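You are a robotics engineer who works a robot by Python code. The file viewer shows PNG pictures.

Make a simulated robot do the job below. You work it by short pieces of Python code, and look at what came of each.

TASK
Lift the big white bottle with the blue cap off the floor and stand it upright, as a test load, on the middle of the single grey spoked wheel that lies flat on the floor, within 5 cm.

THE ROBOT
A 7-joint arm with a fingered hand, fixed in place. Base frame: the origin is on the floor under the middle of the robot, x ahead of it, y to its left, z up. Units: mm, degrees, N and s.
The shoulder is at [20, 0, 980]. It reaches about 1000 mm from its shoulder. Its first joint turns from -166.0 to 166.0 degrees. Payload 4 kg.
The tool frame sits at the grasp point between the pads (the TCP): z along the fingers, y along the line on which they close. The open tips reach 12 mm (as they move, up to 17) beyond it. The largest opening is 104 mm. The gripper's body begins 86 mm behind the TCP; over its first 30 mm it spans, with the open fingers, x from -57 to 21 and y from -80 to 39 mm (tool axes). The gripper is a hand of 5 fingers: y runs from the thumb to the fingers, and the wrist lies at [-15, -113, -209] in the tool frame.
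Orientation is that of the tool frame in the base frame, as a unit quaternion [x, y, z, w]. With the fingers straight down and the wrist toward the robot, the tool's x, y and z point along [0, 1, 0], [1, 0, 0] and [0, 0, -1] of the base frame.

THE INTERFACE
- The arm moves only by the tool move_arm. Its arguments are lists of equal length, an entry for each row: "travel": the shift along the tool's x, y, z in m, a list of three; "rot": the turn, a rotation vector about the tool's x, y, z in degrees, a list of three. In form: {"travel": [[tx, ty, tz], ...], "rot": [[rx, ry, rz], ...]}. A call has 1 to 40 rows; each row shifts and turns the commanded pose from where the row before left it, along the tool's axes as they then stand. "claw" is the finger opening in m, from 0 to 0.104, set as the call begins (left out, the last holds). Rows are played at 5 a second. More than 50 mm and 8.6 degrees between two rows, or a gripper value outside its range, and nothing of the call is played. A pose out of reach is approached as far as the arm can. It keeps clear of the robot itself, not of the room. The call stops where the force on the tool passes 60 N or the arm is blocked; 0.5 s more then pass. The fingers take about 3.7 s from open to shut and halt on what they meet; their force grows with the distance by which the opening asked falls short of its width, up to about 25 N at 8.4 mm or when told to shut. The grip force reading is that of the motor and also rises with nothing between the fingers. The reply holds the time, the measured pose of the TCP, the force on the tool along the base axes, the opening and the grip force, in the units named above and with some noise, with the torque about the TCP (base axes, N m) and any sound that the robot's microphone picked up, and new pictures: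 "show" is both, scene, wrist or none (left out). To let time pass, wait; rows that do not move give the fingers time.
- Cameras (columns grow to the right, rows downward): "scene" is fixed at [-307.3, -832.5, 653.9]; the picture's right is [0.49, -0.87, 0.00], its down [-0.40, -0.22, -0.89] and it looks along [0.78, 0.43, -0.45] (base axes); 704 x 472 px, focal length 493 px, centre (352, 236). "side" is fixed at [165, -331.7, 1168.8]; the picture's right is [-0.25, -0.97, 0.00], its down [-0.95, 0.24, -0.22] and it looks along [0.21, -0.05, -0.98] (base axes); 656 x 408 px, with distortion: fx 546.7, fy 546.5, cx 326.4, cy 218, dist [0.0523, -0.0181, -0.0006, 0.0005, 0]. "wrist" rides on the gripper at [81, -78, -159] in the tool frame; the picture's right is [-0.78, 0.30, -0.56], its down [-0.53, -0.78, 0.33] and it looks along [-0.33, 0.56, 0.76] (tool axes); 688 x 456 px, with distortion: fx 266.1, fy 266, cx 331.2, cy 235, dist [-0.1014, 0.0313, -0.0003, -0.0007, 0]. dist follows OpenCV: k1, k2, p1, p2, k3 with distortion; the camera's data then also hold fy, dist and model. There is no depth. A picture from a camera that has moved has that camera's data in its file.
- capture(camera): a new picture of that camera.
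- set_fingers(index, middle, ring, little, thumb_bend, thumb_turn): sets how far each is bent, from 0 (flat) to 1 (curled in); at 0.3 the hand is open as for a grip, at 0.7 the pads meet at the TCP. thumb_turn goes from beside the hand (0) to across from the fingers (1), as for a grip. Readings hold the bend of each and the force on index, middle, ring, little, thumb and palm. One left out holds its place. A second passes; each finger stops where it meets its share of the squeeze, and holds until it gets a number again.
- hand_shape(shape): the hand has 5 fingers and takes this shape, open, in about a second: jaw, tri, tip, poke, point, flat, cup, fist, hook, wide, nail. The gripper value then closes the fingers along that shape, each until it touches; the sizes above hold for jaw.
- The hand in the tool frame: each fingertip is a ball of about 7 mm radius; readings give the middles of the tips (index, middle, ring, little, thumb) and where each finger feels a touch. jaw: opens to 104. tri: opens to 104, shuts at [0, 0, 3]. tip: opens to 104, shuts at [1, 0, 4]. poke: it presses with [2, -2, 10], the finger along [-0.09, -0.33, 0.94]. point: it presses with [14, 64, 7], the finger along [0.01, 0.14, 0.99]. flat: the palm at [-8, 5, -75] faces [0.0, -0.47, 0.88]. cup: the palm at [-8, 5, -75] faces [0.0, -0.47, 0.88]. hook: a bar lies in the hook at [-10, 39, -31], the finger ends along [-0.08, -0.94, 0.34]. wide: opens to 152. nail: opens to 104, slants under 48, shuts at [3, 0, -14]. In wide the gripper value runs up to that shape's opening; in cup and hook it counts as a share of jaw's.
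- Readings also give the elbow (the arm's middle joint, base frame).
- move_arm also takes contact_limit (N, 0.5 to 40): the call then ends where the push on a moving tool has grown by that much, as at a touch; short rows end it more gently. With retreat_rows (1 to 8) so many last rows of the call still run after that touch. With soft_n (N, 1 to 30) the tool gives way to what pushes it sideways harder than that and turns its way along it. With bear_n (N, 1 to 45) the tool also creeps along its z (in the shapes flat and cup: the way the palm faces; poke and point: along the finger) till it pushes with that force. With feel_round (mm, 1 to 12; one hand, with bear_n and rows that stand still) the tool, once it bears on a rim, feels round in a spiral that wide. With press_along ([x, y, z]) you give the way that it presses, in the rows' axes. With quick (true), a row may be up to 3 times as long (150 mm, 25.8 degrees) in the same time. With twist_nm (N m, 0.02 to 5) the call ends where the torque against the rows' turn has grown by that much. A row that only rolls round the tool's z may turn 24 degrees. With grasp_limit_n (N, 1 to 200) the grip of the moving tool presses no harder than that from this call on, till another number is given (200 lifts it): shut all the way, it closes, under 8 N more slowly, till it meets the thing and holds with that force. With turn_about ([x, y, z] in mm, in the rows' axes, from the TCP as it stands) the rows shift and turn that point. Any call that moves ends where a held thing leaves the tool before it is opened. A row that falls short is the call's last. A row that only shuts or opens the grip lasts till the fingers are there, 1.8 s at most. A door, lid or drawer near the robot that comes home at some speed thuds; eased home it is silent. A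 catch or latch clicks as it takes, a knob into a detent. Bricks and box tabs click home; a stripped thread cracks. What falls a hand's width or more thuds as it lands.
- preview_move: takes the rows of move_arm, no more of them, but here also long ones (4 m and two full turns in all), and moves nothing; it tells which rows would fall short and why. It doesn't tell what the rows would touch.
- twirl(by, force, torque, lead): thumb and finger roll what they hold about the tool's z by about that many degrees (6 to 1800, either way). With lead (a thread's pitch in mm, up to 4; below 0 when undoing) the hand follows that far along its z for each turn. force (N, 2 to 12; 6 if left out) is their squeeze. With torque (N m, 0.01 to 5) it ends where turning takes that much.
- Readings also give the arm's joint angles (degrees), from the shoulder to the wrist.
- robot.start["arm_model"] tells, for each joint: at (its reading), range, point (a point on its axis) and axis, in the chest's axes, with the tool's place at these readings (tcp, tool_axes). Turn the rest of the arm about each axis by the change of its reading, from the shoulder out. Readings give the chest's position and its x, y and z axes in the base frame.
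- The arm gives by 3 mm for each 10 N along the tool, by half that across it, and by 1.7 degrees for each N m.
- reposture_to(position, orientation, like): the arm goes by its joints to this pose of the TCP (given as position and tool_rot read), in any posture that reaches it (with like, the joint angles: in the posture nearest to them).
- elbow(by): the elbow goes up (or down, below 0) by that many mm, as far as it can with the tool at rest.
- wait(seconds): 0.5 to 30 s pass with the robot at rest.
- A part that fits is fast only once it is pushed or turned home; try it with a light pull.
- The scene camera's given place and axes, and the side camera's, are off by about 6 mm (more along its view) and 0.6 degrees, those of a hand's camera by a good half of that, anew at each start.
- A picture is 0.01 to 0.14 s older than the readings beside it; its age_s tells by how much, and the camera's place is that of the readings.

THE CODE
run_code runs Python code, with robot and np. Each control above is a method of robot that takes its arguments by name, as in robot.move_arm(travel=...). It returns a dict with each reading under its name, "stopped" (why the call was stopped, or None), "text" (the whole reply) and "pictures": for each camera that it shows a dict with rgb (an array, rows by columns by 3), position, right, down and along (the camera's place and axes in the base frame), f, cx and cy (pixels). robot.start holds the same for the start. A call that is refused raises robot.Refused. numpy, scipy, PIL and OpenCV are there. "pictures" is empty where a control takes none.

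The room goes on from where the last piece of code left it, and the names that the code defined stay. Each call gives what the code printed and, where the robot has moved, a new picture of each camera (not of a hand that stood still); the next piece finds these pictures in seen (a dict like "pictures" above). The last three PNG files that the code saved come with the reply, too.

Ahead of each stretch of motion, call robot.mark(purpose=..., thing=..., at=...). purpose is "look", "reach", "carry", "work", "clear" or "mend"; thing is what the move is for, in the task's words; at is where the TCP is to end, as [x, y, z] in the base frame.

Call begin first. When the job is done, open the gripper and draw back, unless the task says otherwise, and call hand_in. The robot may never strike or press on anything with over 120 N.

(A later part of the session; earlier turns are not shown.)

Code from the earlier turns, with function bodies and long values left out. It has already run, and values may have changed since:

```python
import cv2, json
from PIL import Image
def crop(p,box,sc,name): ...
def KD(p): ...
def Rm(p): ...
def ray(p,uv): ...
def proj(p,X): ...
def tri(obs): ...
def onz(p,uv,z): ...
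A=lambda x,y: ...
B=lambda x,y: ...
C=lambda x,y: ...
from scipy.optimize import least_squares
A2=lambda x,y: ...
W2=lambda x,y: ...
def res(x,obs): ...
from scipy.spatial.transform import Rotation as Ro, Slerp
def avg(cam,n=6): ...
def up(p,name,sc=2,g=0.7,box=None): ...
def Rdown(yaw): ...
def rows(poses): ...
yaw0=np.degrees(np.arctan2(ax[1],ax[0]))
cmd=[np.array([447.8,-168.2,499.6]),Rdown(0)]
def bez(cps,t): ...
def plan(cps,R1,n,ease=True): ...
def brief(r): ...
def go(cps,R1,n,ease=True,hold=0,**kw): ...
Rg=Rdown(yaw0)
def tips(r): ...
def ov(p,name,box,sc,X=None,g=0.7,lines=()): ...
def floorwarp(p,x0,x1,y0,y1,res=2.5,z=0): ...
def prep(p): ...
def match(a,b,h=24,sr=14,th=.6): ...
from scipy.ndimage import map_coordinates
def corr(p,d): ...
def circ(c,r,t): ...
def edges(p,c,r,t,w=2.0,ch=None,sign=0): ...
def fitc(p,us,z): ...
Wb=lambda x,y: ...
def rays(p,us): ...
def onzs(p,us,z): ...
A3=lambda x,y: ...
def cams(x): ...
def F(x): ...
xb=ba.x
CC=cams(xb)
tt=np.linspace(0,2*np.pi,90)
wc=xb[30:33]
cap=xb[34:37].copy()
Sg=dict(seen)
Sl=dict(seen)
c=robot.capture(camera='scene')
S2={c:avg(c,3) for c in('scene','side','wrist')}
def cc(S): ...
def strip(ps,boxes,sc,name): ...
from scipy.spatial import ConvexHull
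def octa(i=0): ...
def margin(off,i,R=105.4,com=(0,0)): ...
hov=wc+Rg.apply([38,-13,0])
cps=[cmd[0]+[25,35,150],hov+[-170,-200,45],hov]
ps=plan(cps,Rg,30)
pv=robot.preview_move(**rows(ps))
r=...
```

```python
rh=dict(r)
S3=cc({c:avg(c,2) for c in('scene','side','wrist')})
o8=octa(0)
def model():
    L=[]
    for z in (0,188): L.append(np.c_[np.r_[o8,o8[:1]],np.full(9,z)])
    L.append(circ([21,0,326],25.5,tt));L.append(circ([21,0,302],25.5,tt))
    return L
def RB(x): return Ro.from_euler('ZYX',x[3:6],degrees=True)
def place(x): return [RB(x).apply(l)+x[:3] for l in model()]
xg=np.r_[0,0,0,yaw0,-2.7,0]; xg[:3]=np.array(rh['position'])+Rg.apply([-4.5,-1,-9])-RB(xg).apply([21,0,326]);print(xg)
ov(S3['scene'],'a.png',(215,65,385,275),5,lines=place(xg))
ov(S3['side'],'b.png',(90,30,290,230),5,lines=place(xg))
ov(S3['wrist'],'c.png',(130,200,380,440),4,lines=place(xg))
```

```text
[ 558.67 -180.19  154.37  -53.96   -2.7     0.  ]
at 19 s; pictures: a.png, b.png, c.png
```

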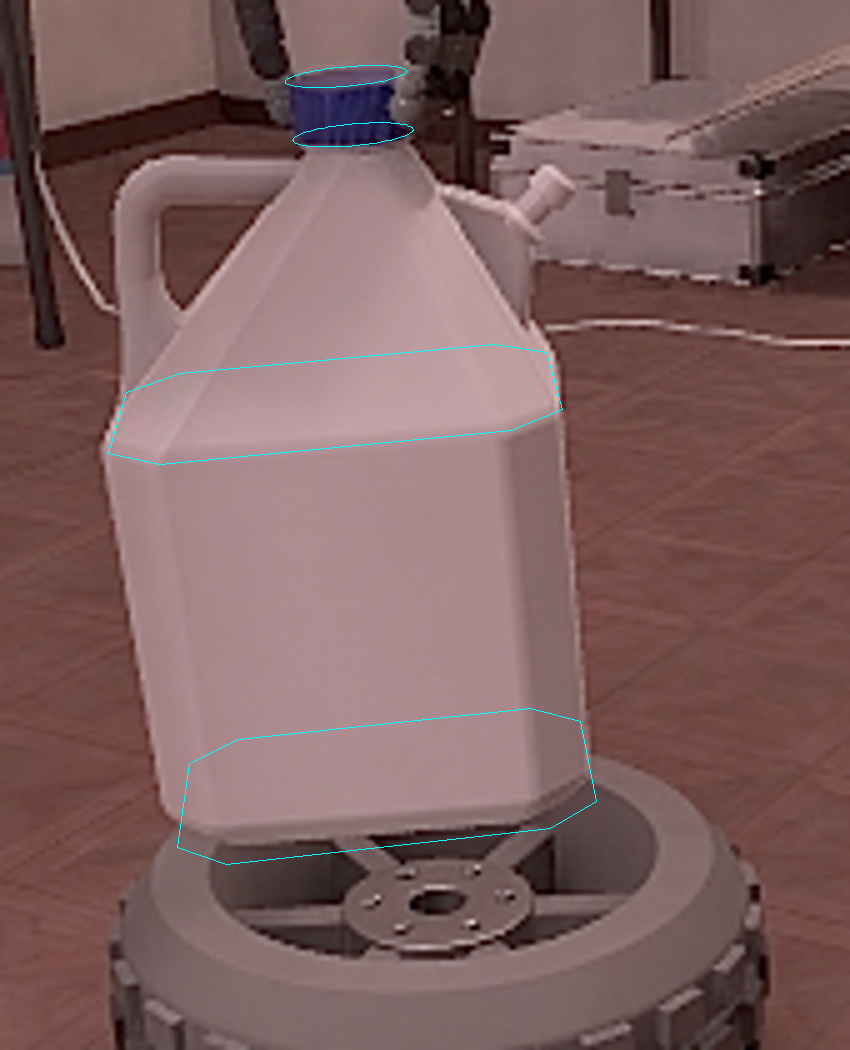

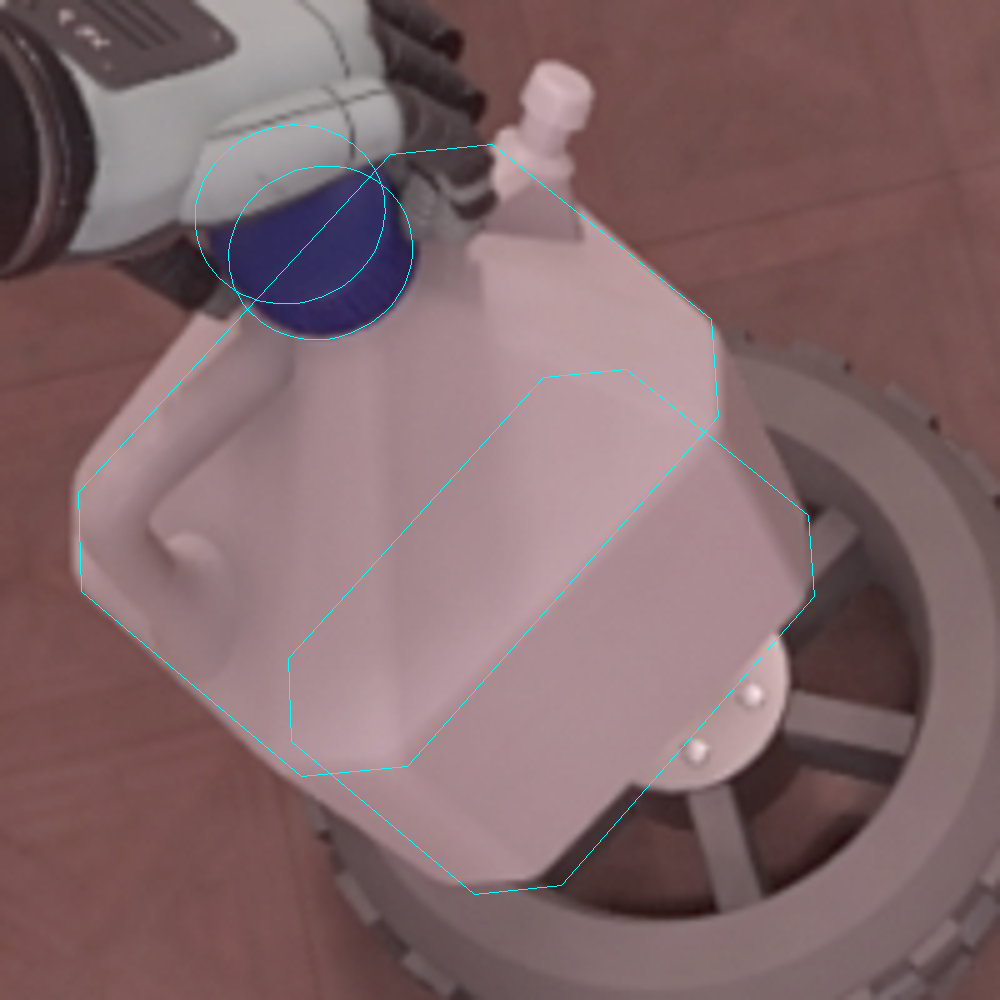

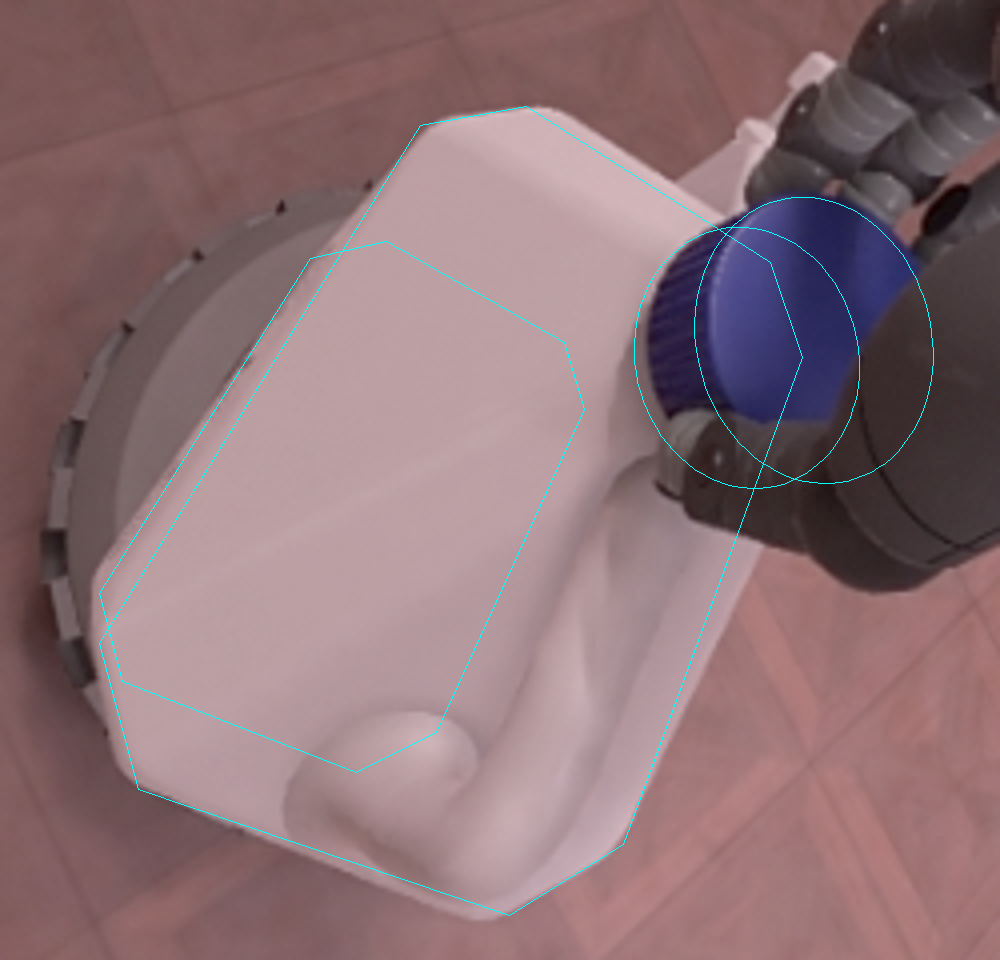

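```python
S4=cc({c:avg(c,4) for c in('scene','side','wrist')})
ov(S4['scene'],'a.png',(238,200,342,245),12,g=0.8)
strip([Sl['wrist'],S3['wrist'],S4['wrist']],[(135,205,380,440)]*3,2,'b.png')
ov(S4['side'],'c.png',(140,100,260,215),9,g=0.8)
for c in S4: 
    d=np.abs(cv2.GaussianBlur(S4[c]['f32']-S3[c]['f32'],(0,0),1)).sum(2);print(c,d.max(),(d>25).sum())
g=S4['scene']['f32'].mean(2)
for col in (262,268,290,305,315): print(col,g[217:238,col].round().astype(int))
```

```text
scene 3.0116873 0
side 2.9536216 0
wrist 7.466785 0
262 [117 117 118 117 119 119 118 117 118 117 117 118 118  92  78  80  91  36  43  44  43]
268 [121 121 121 120 120 119 120 120 119 119 119 120 110  85  82  84  71  30  37  37  36]
290 [120 120 120 122 122 122 122 122 121 122 120  93  86  91  96   5   4  71  70  64  65]
305 [120 120 121 121 121 121 119 120 123 110  88  86  92  81  17  29  28  28  24  33  74]
315 [119 119 119 119 120 120 119 120 116  91  86  89  94  18  29  24  48  77  69  68  66]
at 19 s; pictures: a.png, b.png, c.png
```

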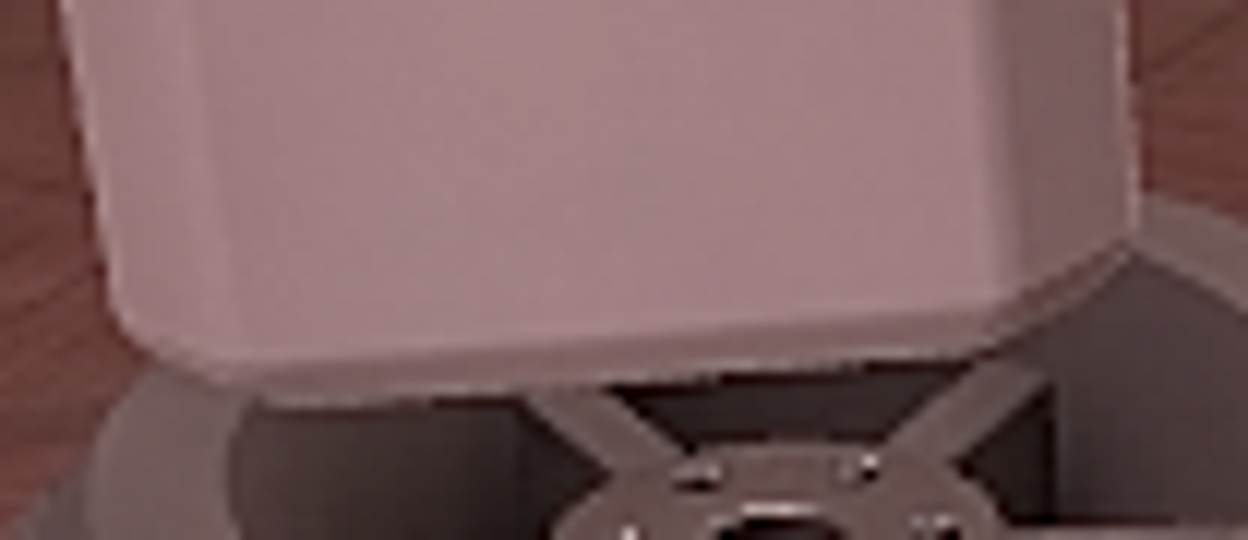

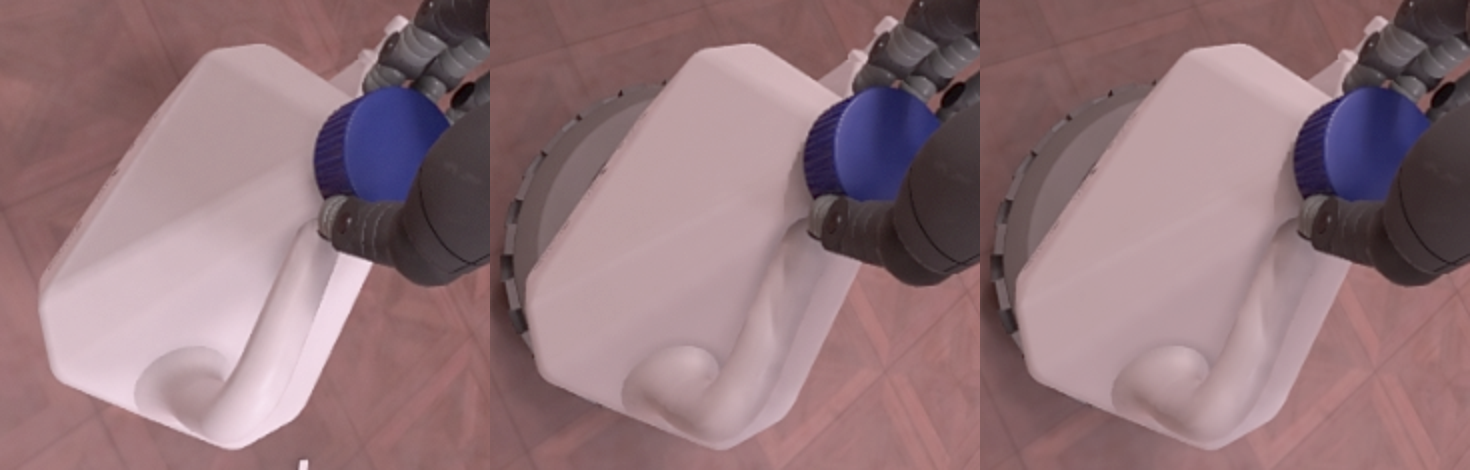

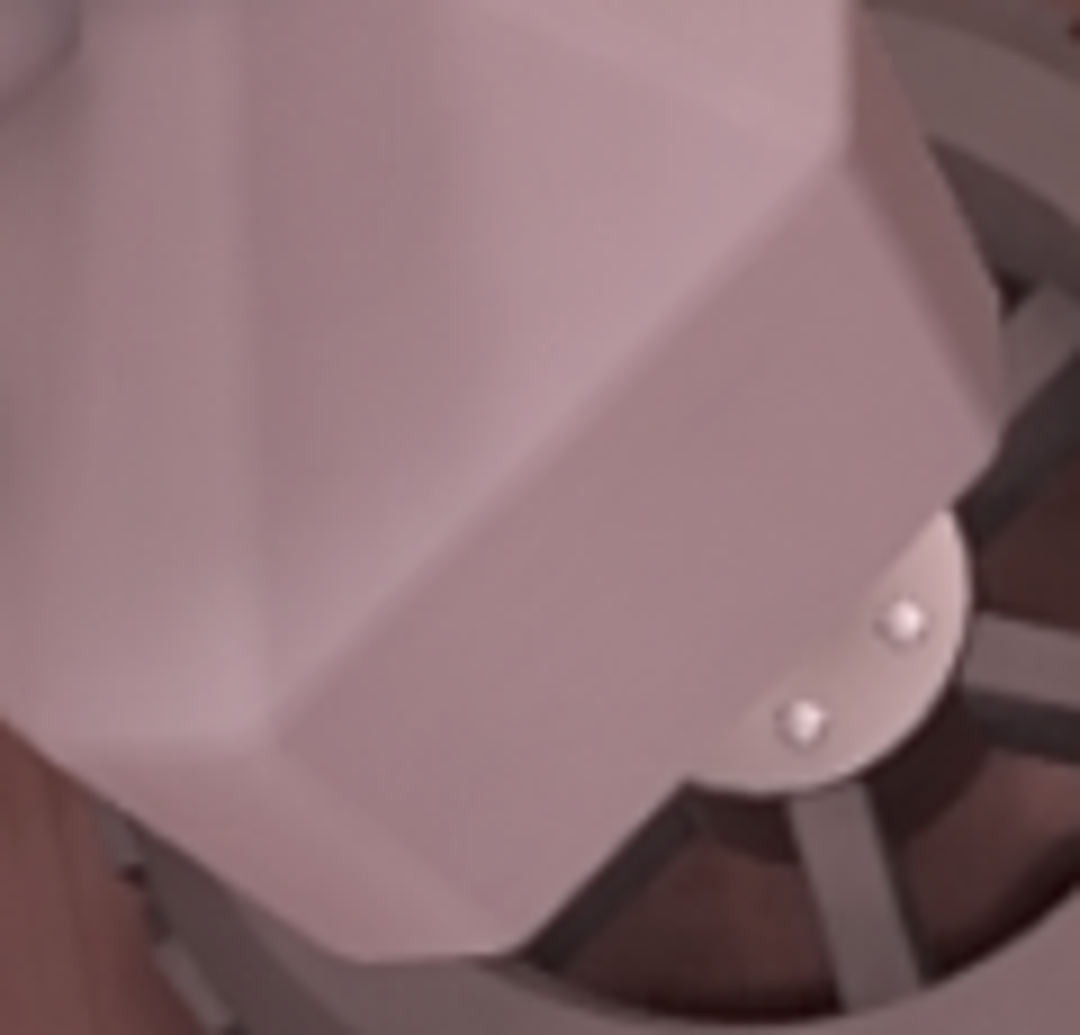

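```python
def verts(sh):
    a,b,c,hs,hb,k,cx=sh
    o=np.array([(a,b-c),(a-c,b),(-a+c,b),(-a,b-c),(-a,-b+c),(-a+c,-b),(a-c,-b),(a,-b+c)])
    return np.r_[np.c_[o*k,np.zeros(8)],np.c_[o,np.full(8,hb)],np.c_[o,np.full(8,hs)],np.c_[o*[.24,.31]+[cx,0],np.full(8,294)]]
def sil(p,x,sh,w=3.):
    U=proj(p,RB(x).apply(verts(sh))+x[:3]);h=ConvexHull(U).vertices;out=[]
    g=p['f32'][...,2];ss=np.arange(-w,w+.01,.1)
    for i,j in zip(h,np.roll(h,-1)):
        if i>=24 or j>=24: continue
        d=U[j]-U[i];L=np.linalg.norm(d);n=np.array([d[1],-d[0]])/L
        if n@(U[i]-U.mean(0))<0:n=-n
        if L<7: continue
        for f in np.linspace(0,1,max(4,int(L/5))+2)[1:-1]:
            a=U[i]+f*d
            if not(4<a[0]<g.shape[1]-5 and 4<a[1]<g.shape[0]-5):continue
            ff=lambda o:map_coordinates(g,[a[1]+(ss+o)*n[1],a[0]+(ss+o)*n[0]],order=3,prefilter=False)
            dd=ff(-.5)-ff(.5);k=dd.argmax()
            if 0<k<len(ss)-1 and dd[k]>8: out.append((i,j,*(a+ss[k]*n)))
    return np.array(out)
def silres(p,x,sh,E):
    U=proj(p,RB(x).apply(verts(sh))+x[:3]);i=E[:,0].astype(int);j=E[:,1].astype(int);d=U[j]-U[i];e=E[:,2:]-U[i]
    return (d[:,0]*e[:,1]-d[:,1]*e[:,0])/np.linalg.norm(d,axis=1)
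sh=np.array([97.5,71,23.5,188,14,.89,21]);xa=np.r_[166.5,-649.3,0,-54,0,0];xh=xg.copy();xh[4]=-2;xh[:2]+=[-1,5]
Z=lambda x,y:(238+x/12-.5,200+y/12-.5)
extra=np.array([(13,14,268,229.4),(13,14,290,227.6),(13,14,305,226.2),(13,14,315,225.5)])
for it in range(4):
    Ea=[(CC[k],sil(CC[k],xa,sh)) for k in('sc','sd','w1')];Eh=[(S4[k],sil(S4[k],xh,sh,4 if it==0 else 2.5)) for k in S4]
    def G(v):
        sh=v[:7];xa=np.r_[v[7:9],0,v[9],0,0];xh=v[10:16]
        o=[silres(p,xa,sh,E)/.4 for p,E in Ea]+[silres(p,xh,sh,E)/.4 for p,E in Eh[:2]]+[silres(corr(Eh[2][0],v[16:22]),xh,sh,Eh[2][1])/.4,v[16:22]/[.7,.7,.7,.12,.12,.12]]
        o.append(silres(S4['scene'],xh,sh,extra)/.2)
        o.append(((RB(xa).apply([sh[6],0,326])+xa[:3])[:2]-cap[:2])/.3)
        U=proj(S4['scene'],RB(xh).apply(verts(sh))+xh[:3]);o.append([((U[6]-U[5])[0]-(U[14]-U[13])[0]+80/12)/.6])
        return np.concatenate(o)
    f=least_squares(G,np.r_[sh,xa[:2],xa[3],xh,np.zeros(6)],loss='soft_l1');v=f.x
    sh=v[:7];xa=np.r_[v[7:9],0,v[9],0,0];xh=v[10:16]
print(sh,xa,xh,v[16:],np.std(f.fun),len(f.fun))
print('corner radii',np.linalg.norm(verts(sh)[[0,1,8,9],:2],axis=1))
print('base offset (tool axes)',Rg.inv().apply(xh[:3]-wc),'cap top in tool',Rg.inv().apply(RB(xh).apply([sh[6],0,326])+xh[:3]-rh['position']))
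def model():
    V=verts(sh);L=[np.r_[V[i:i+8],V[i:i+1]] for i in(0,8,16)]
    return L+[circ([sh[6],0,326],25.5,tt),circ([sh[6],0,302],25.5,tt)]
ov(S4['scene'],'a.png',(215,65,385,275),5,lines=place(xh)+[circ(wc,105.4,tt)])
ov(S4['side'],'b.png',(90,30,290,230),5,lines=place(xh)+[circ(wc,105.4,tt)])
ov(corr(S4['wrist'],v[16:22]),'c.png',(130,200,380,440),4,lines=place(xh)+[circ(wc,132,tt)])
```

```text
[ 98.38  71.59  25.25 190.7   16.32   0.82  22.71] [ 166.49 -647.61    0.    -54.23    0.      0.  ] [ 558.46 -179.61  154.6   -56.8    -2.54    0.19] [ 0.76 -0.1  -0.27  0.02  0.    0.13] 1.2583036218110748 387
corner radii [ 89.24  83.98 108.74 102.33]
base offset (tool axes) [ 33.8  -21.01 -23.31] cap top in tool [-5.81  0.96 -9.28]
at 19 s; pictures: a.png, b.png, c.png
```

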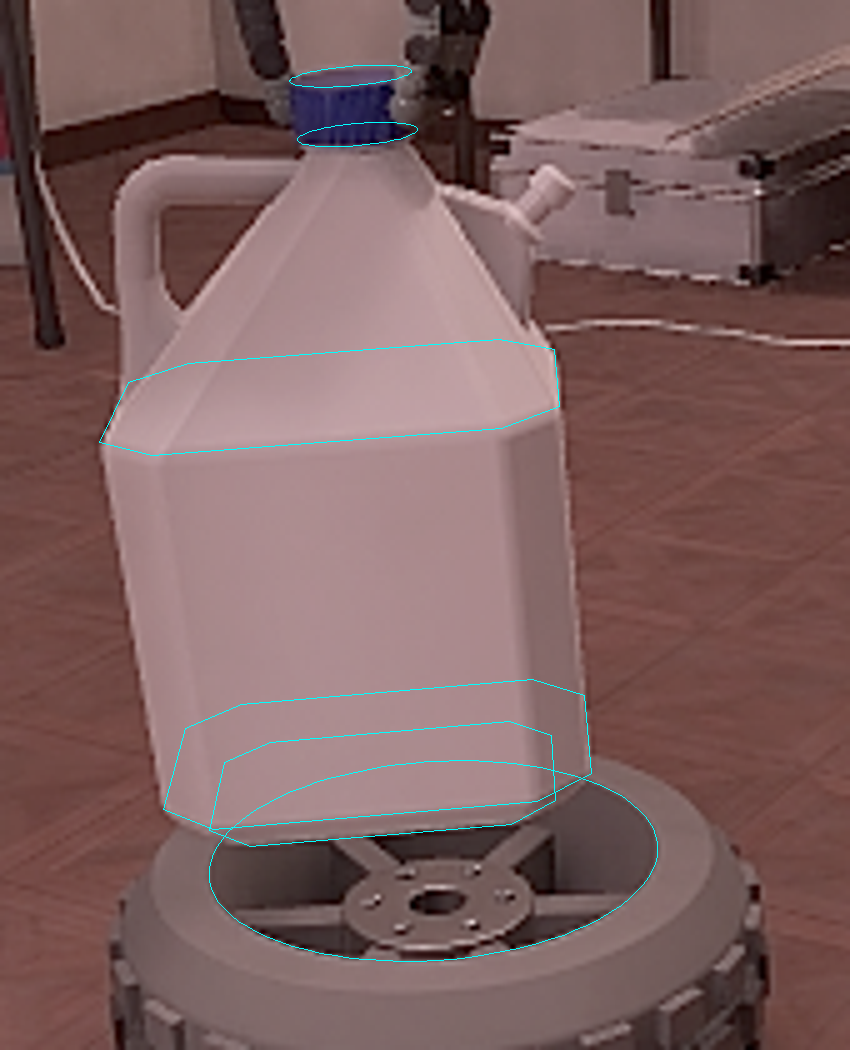

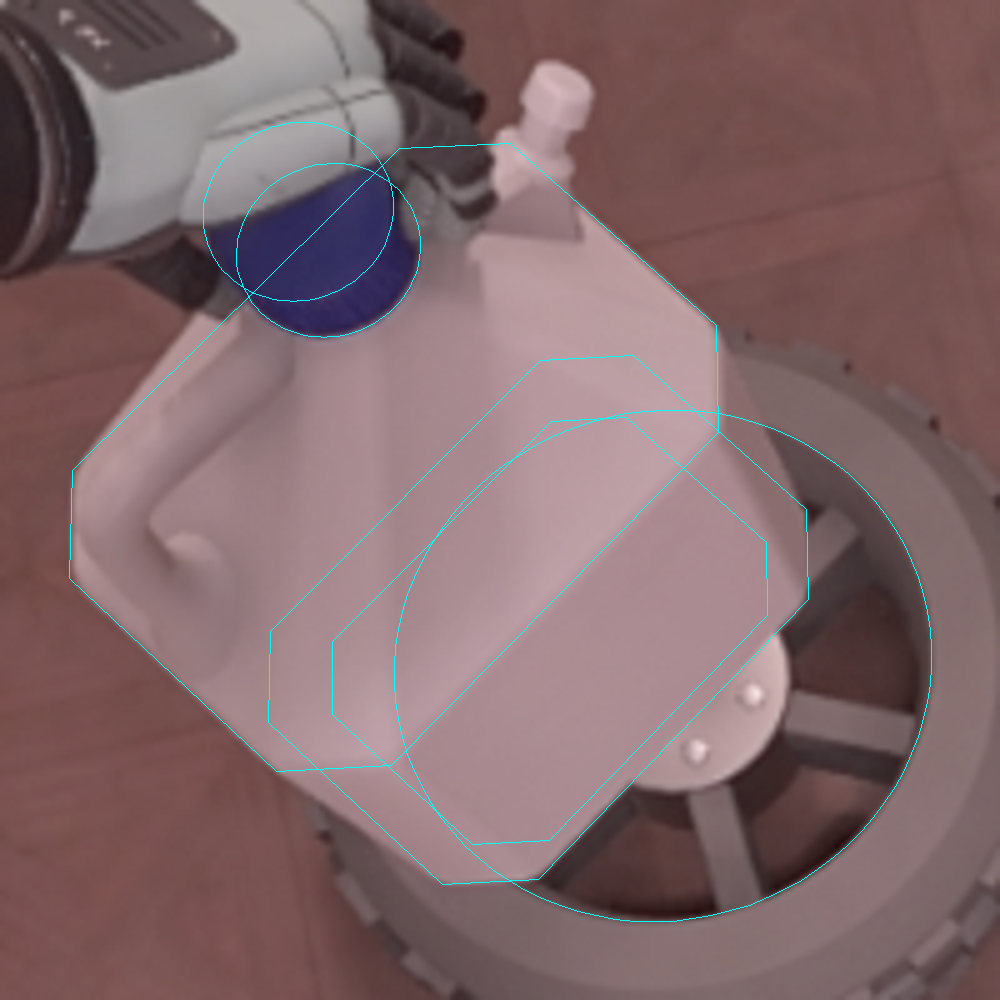

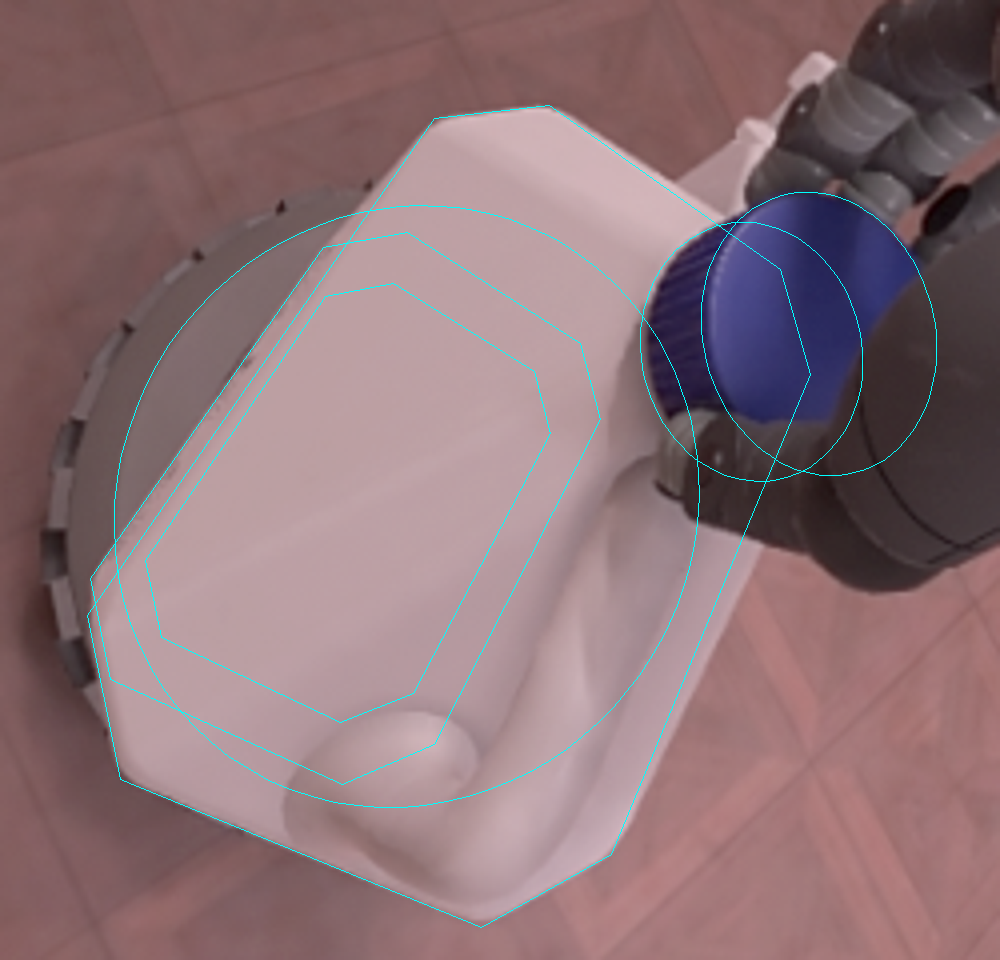

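```python
wide=RB(xh).apply([0,0,15])+xh[:3]
d=np.r_[(wc-wide)[:2],0];print(d)
al=np.array([np.cos(np.radians(xh[3])),np.sin(np.radians(xh[3])),0])
fin=np.array(rh['position'])+d+al*13+[0,0,-36]
robot.mark(purpose='carry',thing='big white bottle with the blue cap',at=fin.tolist())
r=go([cmd[0]+d*.9+[0,0,-2],cmd[0]+d+[0,0,-15]],Rg,8)
if not r['stopped']:
    r=go([cmd[0]+[0,0,-21]],Rg,14,ease=False,contact_limit=5)
```

```text
[-14.57 -37.4    0.  ]
time: 21.2
position: [551.4, -220.8, 456.7]
tool_rot: [0.95, 0.311, -0.002, 0.001]
wrist_force: [-1.1, -1.1, -20.9]
moment: [-0.16, -0.11, 0.01]
opening: 33.3
finger_force: 24.8
shape: jaw
bend: [0.56, 0.53, 0.6, 0.6, 0.55, 0.99]
finger forces: [10.3, 7.8, 2.8, 0.0, 22.7, 0.1]
fingertips: [[7.3, 25.0, 4.2], [-11.9, 28.4, 5.1], [-26.9, 21.1, 1.1], [-42.3, 22.9, -11.8], [2.9, -29.1, 3.6]]
touch: [[4.2, 21.9, 4.2], [-10.3, 24.0, 5.0], [-23.7, 17.0, 1.1], -, [2.2, -24.4, 2.8]]
joint angles: [-3.6, 86.6, -26.2, 83.4, 30.5, -10.9, 29.3]
elbow: [400.7, 22.1, 999.3]
joints allow a turn about the tool's z of: [140.0, -60.0]
chest position: [-0.5, 0.5, 978.9]
chest axes: [[1.0, 0.0, -0.0004], [0.0, 1.0, 0.0002], [0.0004, -0.0002, 1.0]]
time: 24.2
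position: [550.8, -220.6, 443.3]
tool_rot: [0.95, 0.311, -0.002, 0.002]
wrist_force: [-0.4, -0.8, -20.5]
moment: [-0.32, -0.17, 0.04]
opening: 33.6
finger_force: 25.2
shape: jaw
bend: [0.56, 0.53, 0.6, 0.6, 0.55, 0.99]
finger forces: [10.8, 7.8, 3.2, 0.0, 23.1, 0.0]
fingertips: [[7.3, 25.0, 4.2], [-11.9, 28.4, 5.1], [-27.3, 21.0, 0.9], [-42.3, 22.9, -11.8], [2.9, -29.1, 3.6]]
touch: [[4.1, 22.3, 4.7], [-10.7, 22.9, 4.3], [-24.0, 16.9, 1.3], -, [1.5, -24.6, 3.5]]
joint angles: [-3.9, 88.7, -26.5, 81.8, 31.4, -11.0, 29.6]
elbow: [398.2, 25.6, 987.0]
joints allow a turn about the tool's z of: [140.0, -190.0]
chest position: [-0.5, 0.5, 978.9]
chest axes: [[1.0, 0.0, -0.0004], [0.0, 1.0, 0.0001], [0.0004, -0.0001, 1.0]]
stopped in row 12: the force on the tool changed by as much as was asked; the commanded pose now lies on the row's line, as far along as the tool got
at 24 s; pictures: scene, wrist, side
```

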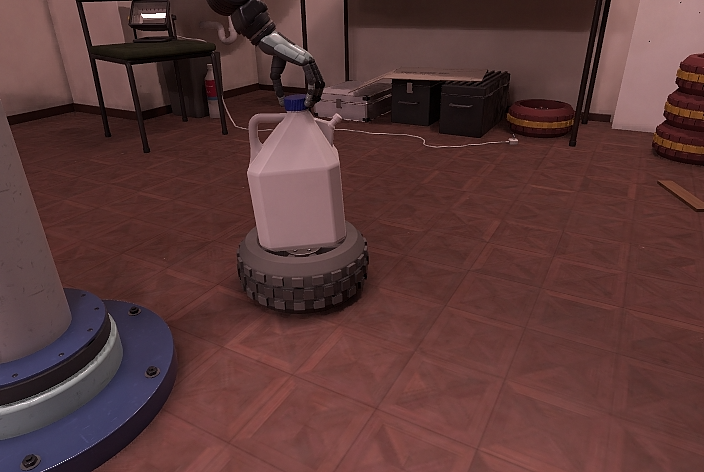

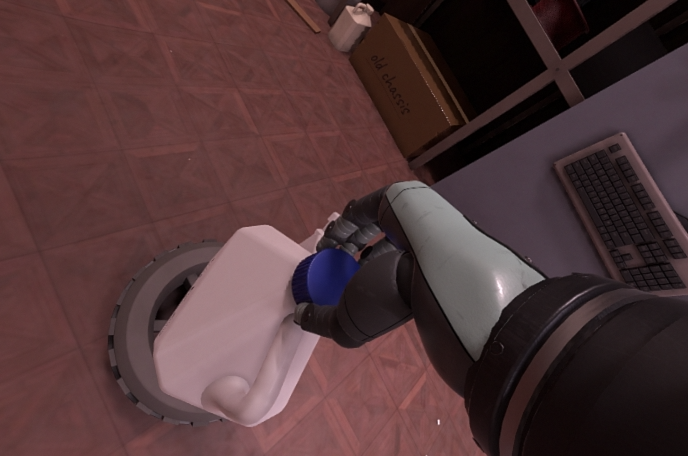

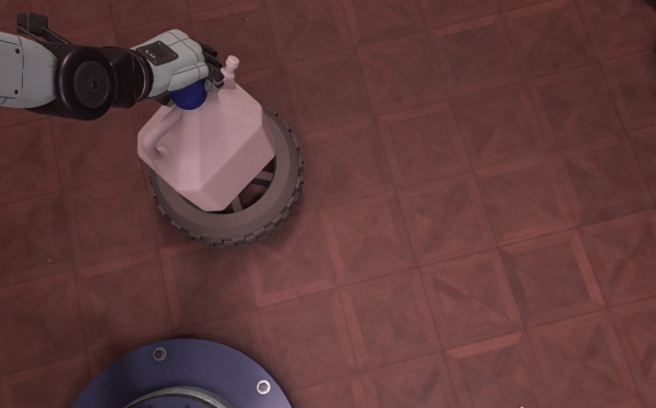

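```python
def fitpose(x0,use=('scene','side','wrist'),show=True):
    S=cc({c:avg(c,3) for c in('scene','side','wrist')});x=np.array(x0,float)
    for it in range(5):
        E=[(k,sil(S[k],x,sh,5 if it<2 else 2.5)) for k in use]
        def G(v): return np.concatenate([silres(corr(S[k],v[6:]) if k=='wrist' else S[k],v[:6],sh,e)/.4 for k,e in E if len(e)]+[v[6:]/[.7,.7,.7,.12,.12,.12]])
        f=least_squares(G,np.r_[x,np.zeros(6)],loss='soft_l1');x=f.x[:6]
    print('pose',x,'rms',np.std(f.fun).round(2),'offset at bevel top (long,short,z)',Ro.from_euler('z',-x[3],degrees=True).apply(RB(x).apply([0,0,15])+x[:3]-wc))
    if show:
        ov(S['scene'],'a.png',(215,85,385,320),4,lines=place(x)+[circ(wc,105.4,tt),circ(wc,132,tt)])
        ov(S['side'],'b.png',(120,50,320,255),5,lines=place(x)+[circ(wc,105.4,tt)])
        ov(S['scene'],'c.png',(235,205,370,285),9)
    return x,S
x1,S5=fitpose(xh+np.r_[np.array(r['position'])-rh['position'],0,0,0])
```

```text
pose [ 547.02 -220.71  125.54  -56.72   -3.56    0.67] rms 1.2 offset at bevel top (long,short,z) [4.54 0.46 9.22]
at 24 s; pictures: a.png, b.png, c.png
```

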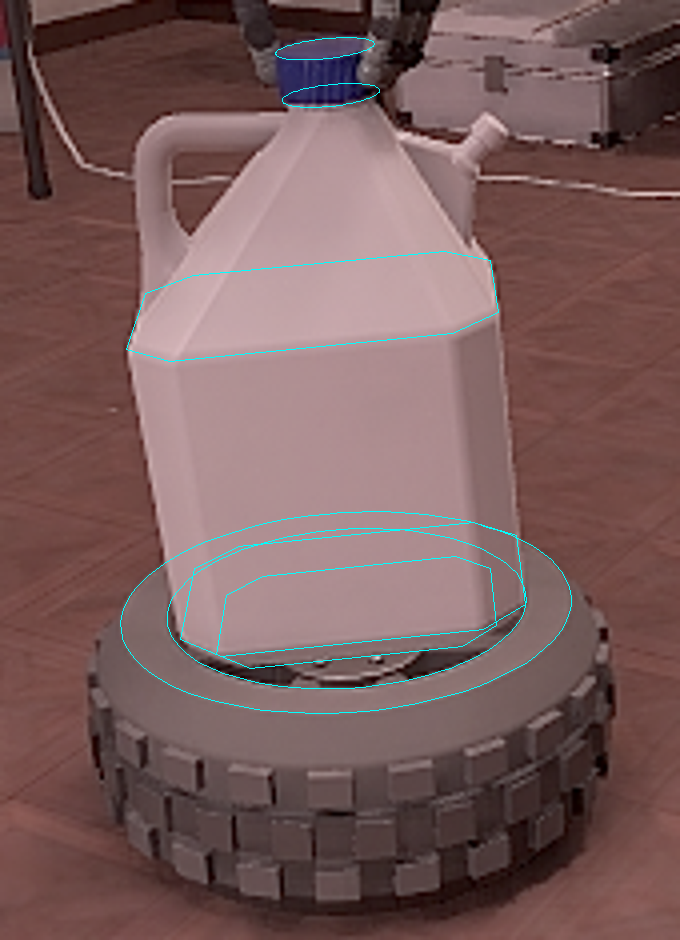

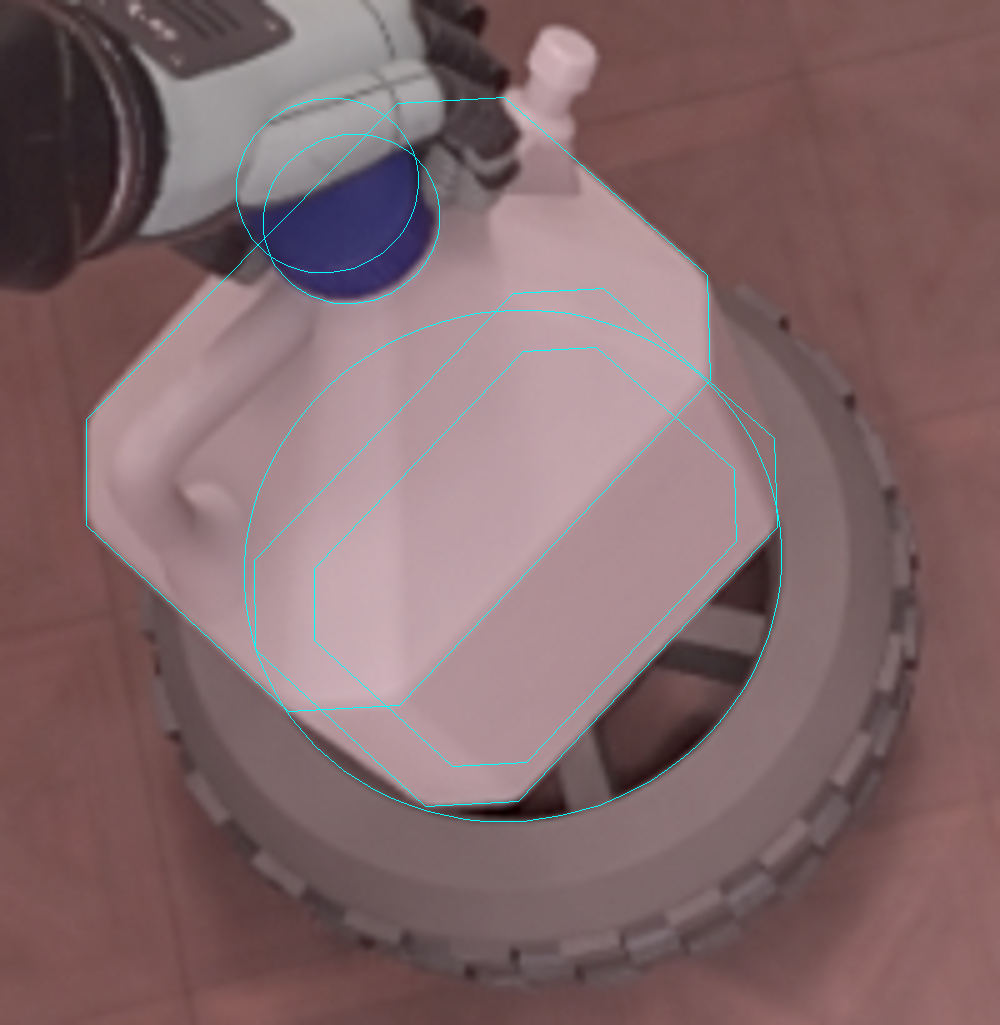

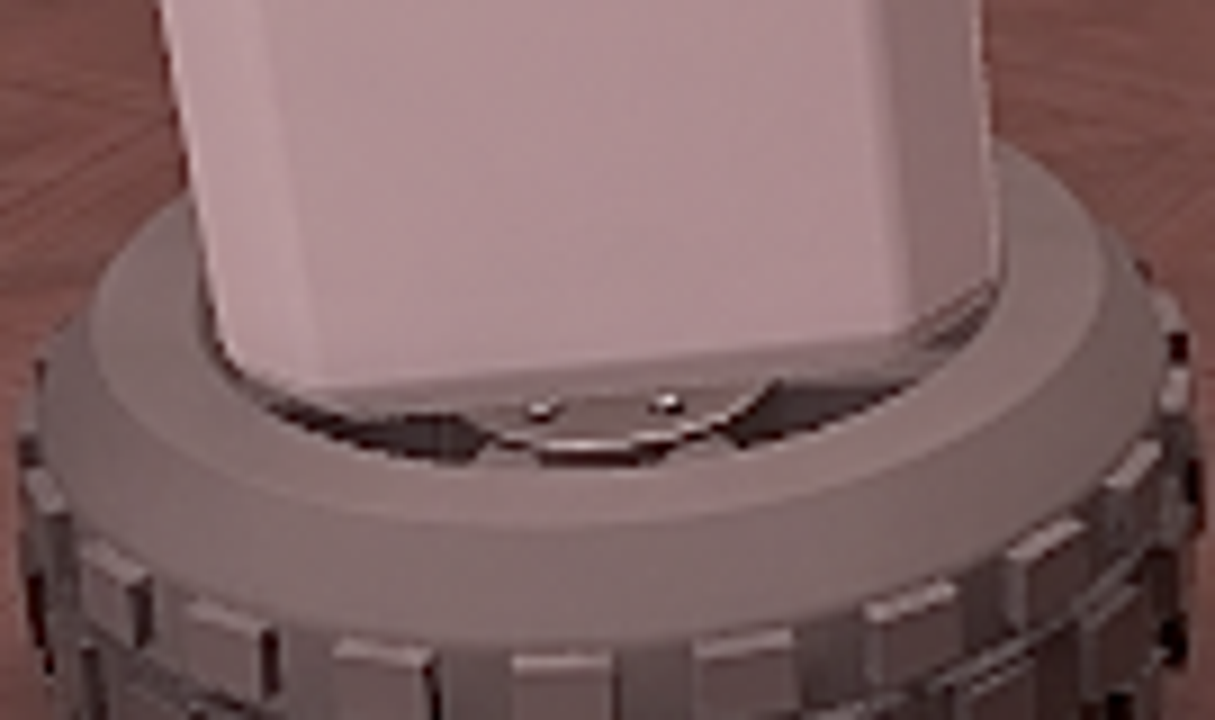

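```python
cmd[1]=Rg
Rup=Ro.from_euler('z',x1[3],degrees=True);dR=Rup*RB(x1).inv()
piv=RB(x1).apply([0,0,15])+x1[:3]
newp=np.r_[wc[:2],piv[2]-2]+dR.apply(np.array(r['position'])-piv);print(newp-r['position'])
Rn=Ro.from_rotvec(dR.as_rotvec()*.8)*Rg
r=go([cmd[0]+(newp-r['position'])*[.7,.7,0],newp],Rn,8,hold=3)
x2,S6=fitpose(np.r_[wc[:2],x1[2]-2,x1[3],-.5,0])
```

```text
[ 10.35 -10.22  -2.82]
time: 26.5
position: [561.6, -232.1, 441.6]
tool_rot: [0.95, 0.31, -0.009, -0.023]
wrist_force: [-1.6, 0.9, -17.0]
mean force: [-1.62, 0.81, -17.41]
moment: [-0.21, -0.13, 0.0]
opening: 33.6
finger_force: 24.7
shape: jaw
bend: [0.56, 0.53, 0.6, 0.6, 0.55, 0.99]
finger forces: [10.5, 7.6, 3.3, 0.0, 23.4, 0.0]
fingertips: [[7.3, 25.0, 4.2], [-11.9, 28.4, 5.1], [-27.3, 21.0, 0.9], [-42.3, 22.9, -11.8], [2.9, -29.1, 3.6]]
touch: [[3.5, 22.6, 4.2], [-10.5, 23.7, 3.8], [-23.3, 17.1, 0.7], -, [1.7, -24.7, 3.1]]
joint angles: [-0.5, 88.5, -25.5, 78.0, 29.3, -6.5, 28.4]
elbow: [397.6, 5.6, 990.4]
joints allow a turn about the tool's z of: [110.0, -50.0]
chest position: [-0.5, 0.5, 978.9]
chest axes: [[1.0, 0.0, -0.0003], [0.0, 1.0, 0.0001], [0.0003, -0.0001, 1.0]]
pose [ 546.35 -214.78  123.06  -56.66    0.04    0.44] rms 1.11 offset at bevel top (long,short,z) [0.16 3.22 6.77]
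at 27 s; pictures: scene, wrist, side, a.png, b.png, c.png
```

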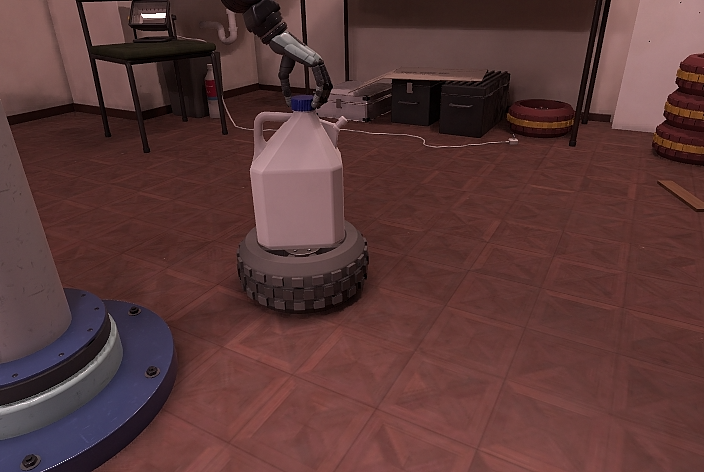

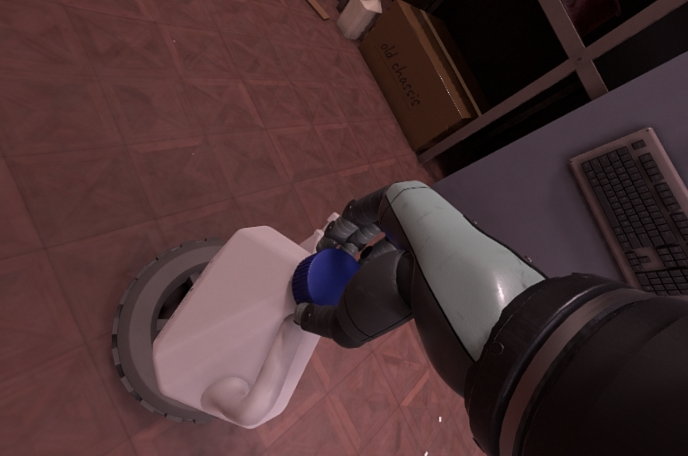

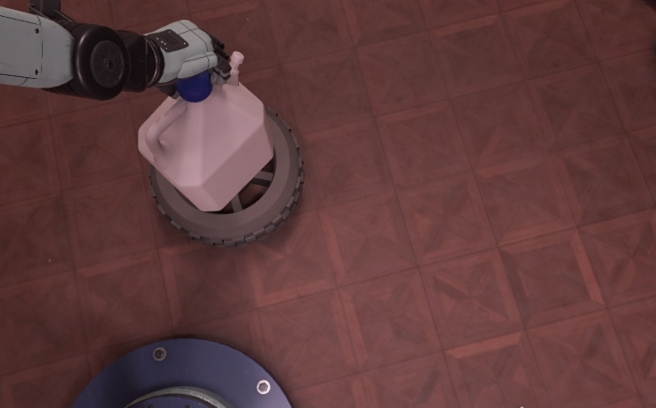

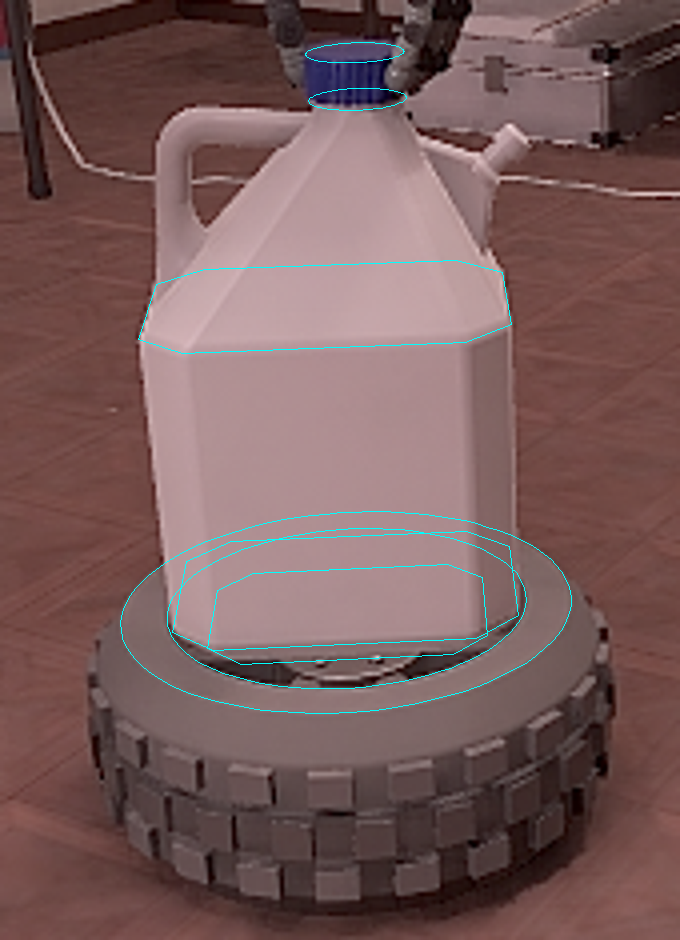

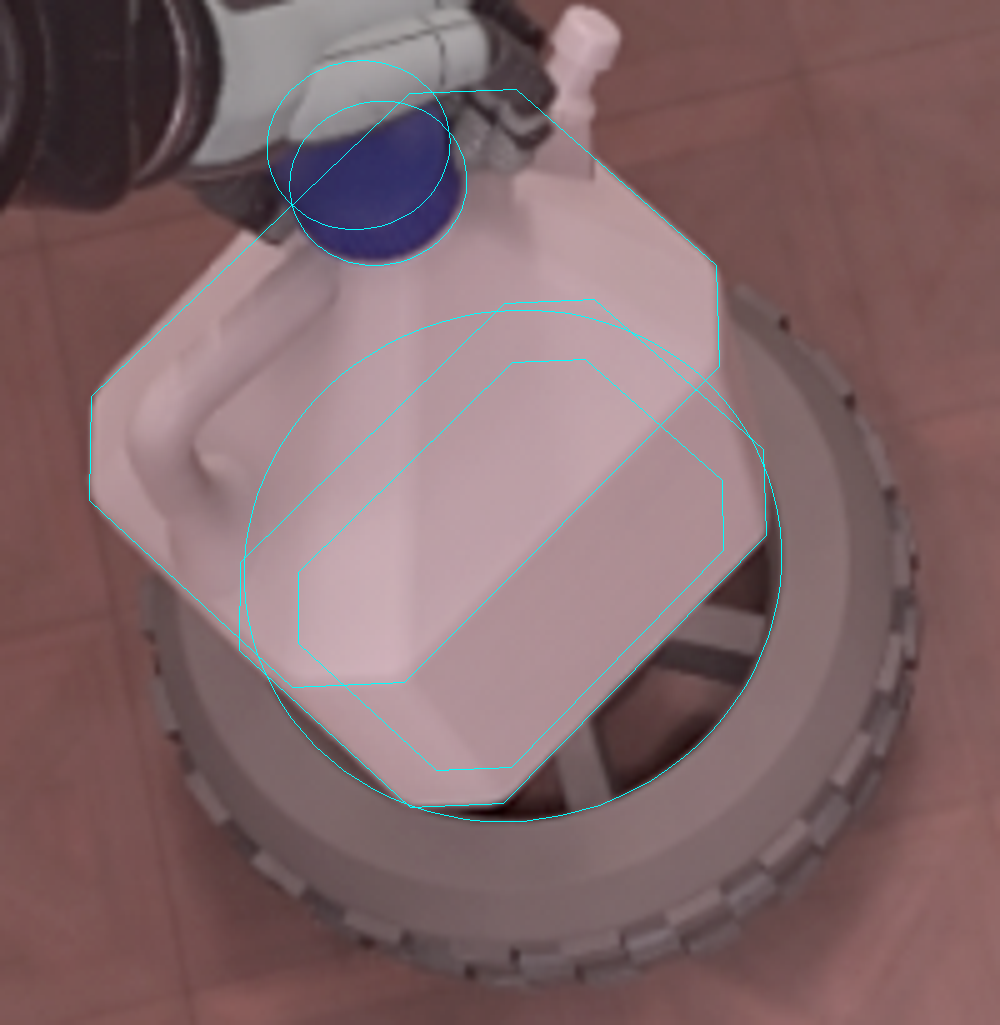

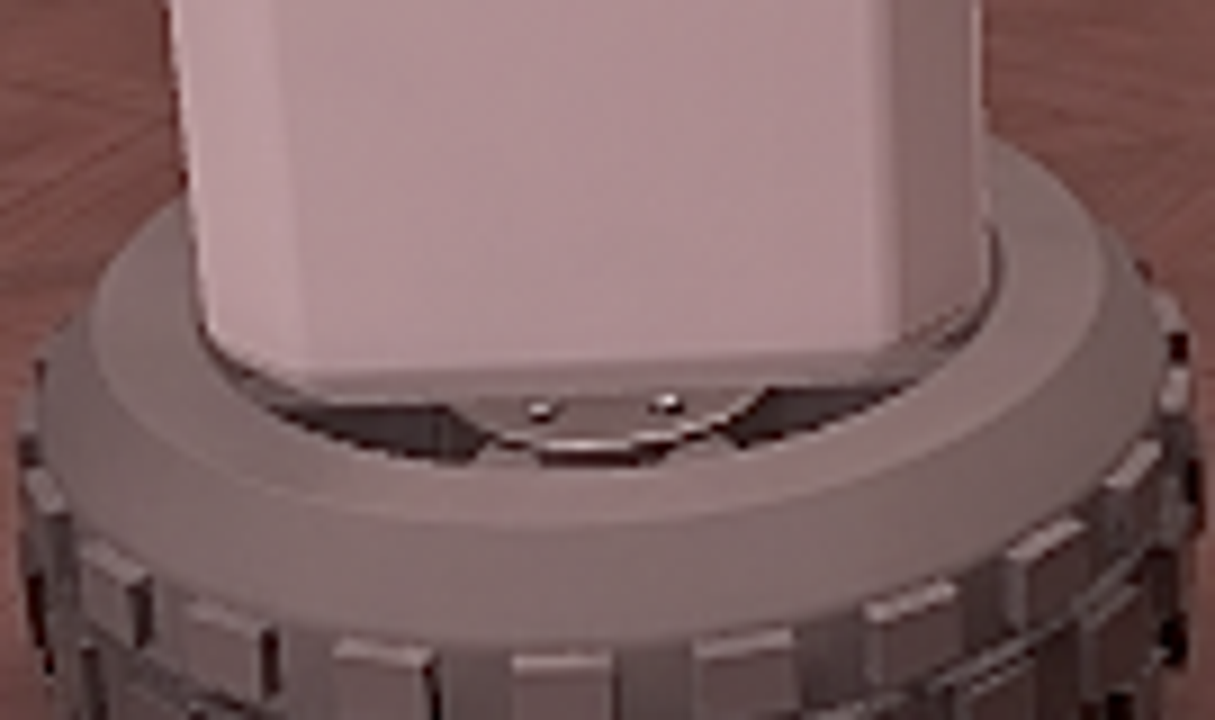

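```python
r=go([cmd[0]+[-0.5,0.3,-4.5]],cmd[1],5,ease=False,hold=3)
x3,S7=fitpose(x2)
```

```text
time: 28.2
position: [561.6, -230.7, 441.7]
tool_rot: [0.95, 0.31, -0.008, -0.022]
wrist_force: [-1.6, -1.0, -8.2]
mean force: [-2.28, -0.41, -8.88]
moment: [-0.21, -0.1, -0.03]
opening: 33.9
finger_force: 24.9
shape: jaw
bend: [0.56, 0.54, 0.6, 0.6, 0.55, 0.99]
finger forces: [10.9, 8.3, 3.6, 0.0, 24.1, 0.0]
fingertips: [[7.3, 25.0, 4.2], [-11.9, 28.4, 5.1], [-27.3, 21.0, 0.9], [-42.3, 22.9, -11.8], [2.9, -29.1, 3.6]]
touch: [[3.7, 21.1, 3.9], [-10.3, 24.0, 3.6], [-24.1, 16.6, 0.3], -, [2.4, -24.3, 3.0]]
joint angles: [-0.5, 88.7, -25.5, 77.9, 29.3, -6.5, 28.4]
elbow: [401.4, 6.8, 988.4]
joints allow a turn about the tool's z of: [110.0, -50.0]
chest position: [-0.7, 0.5, 978.9]
chest axes: [[1.0, 0.0, -0.0001], [0.0, 1.0, 0.0001], [0.0001, -0.0001, 1.0]]
pose [ 546.35 -214.82  123.22  -56.69    0.02    0.58] rms 1.14 offset at bevel top (long,short,z) [0.19 3.16 6.93]
at 28 s; pictures: scene, wrist, side, a.png, b.png, c.png
```

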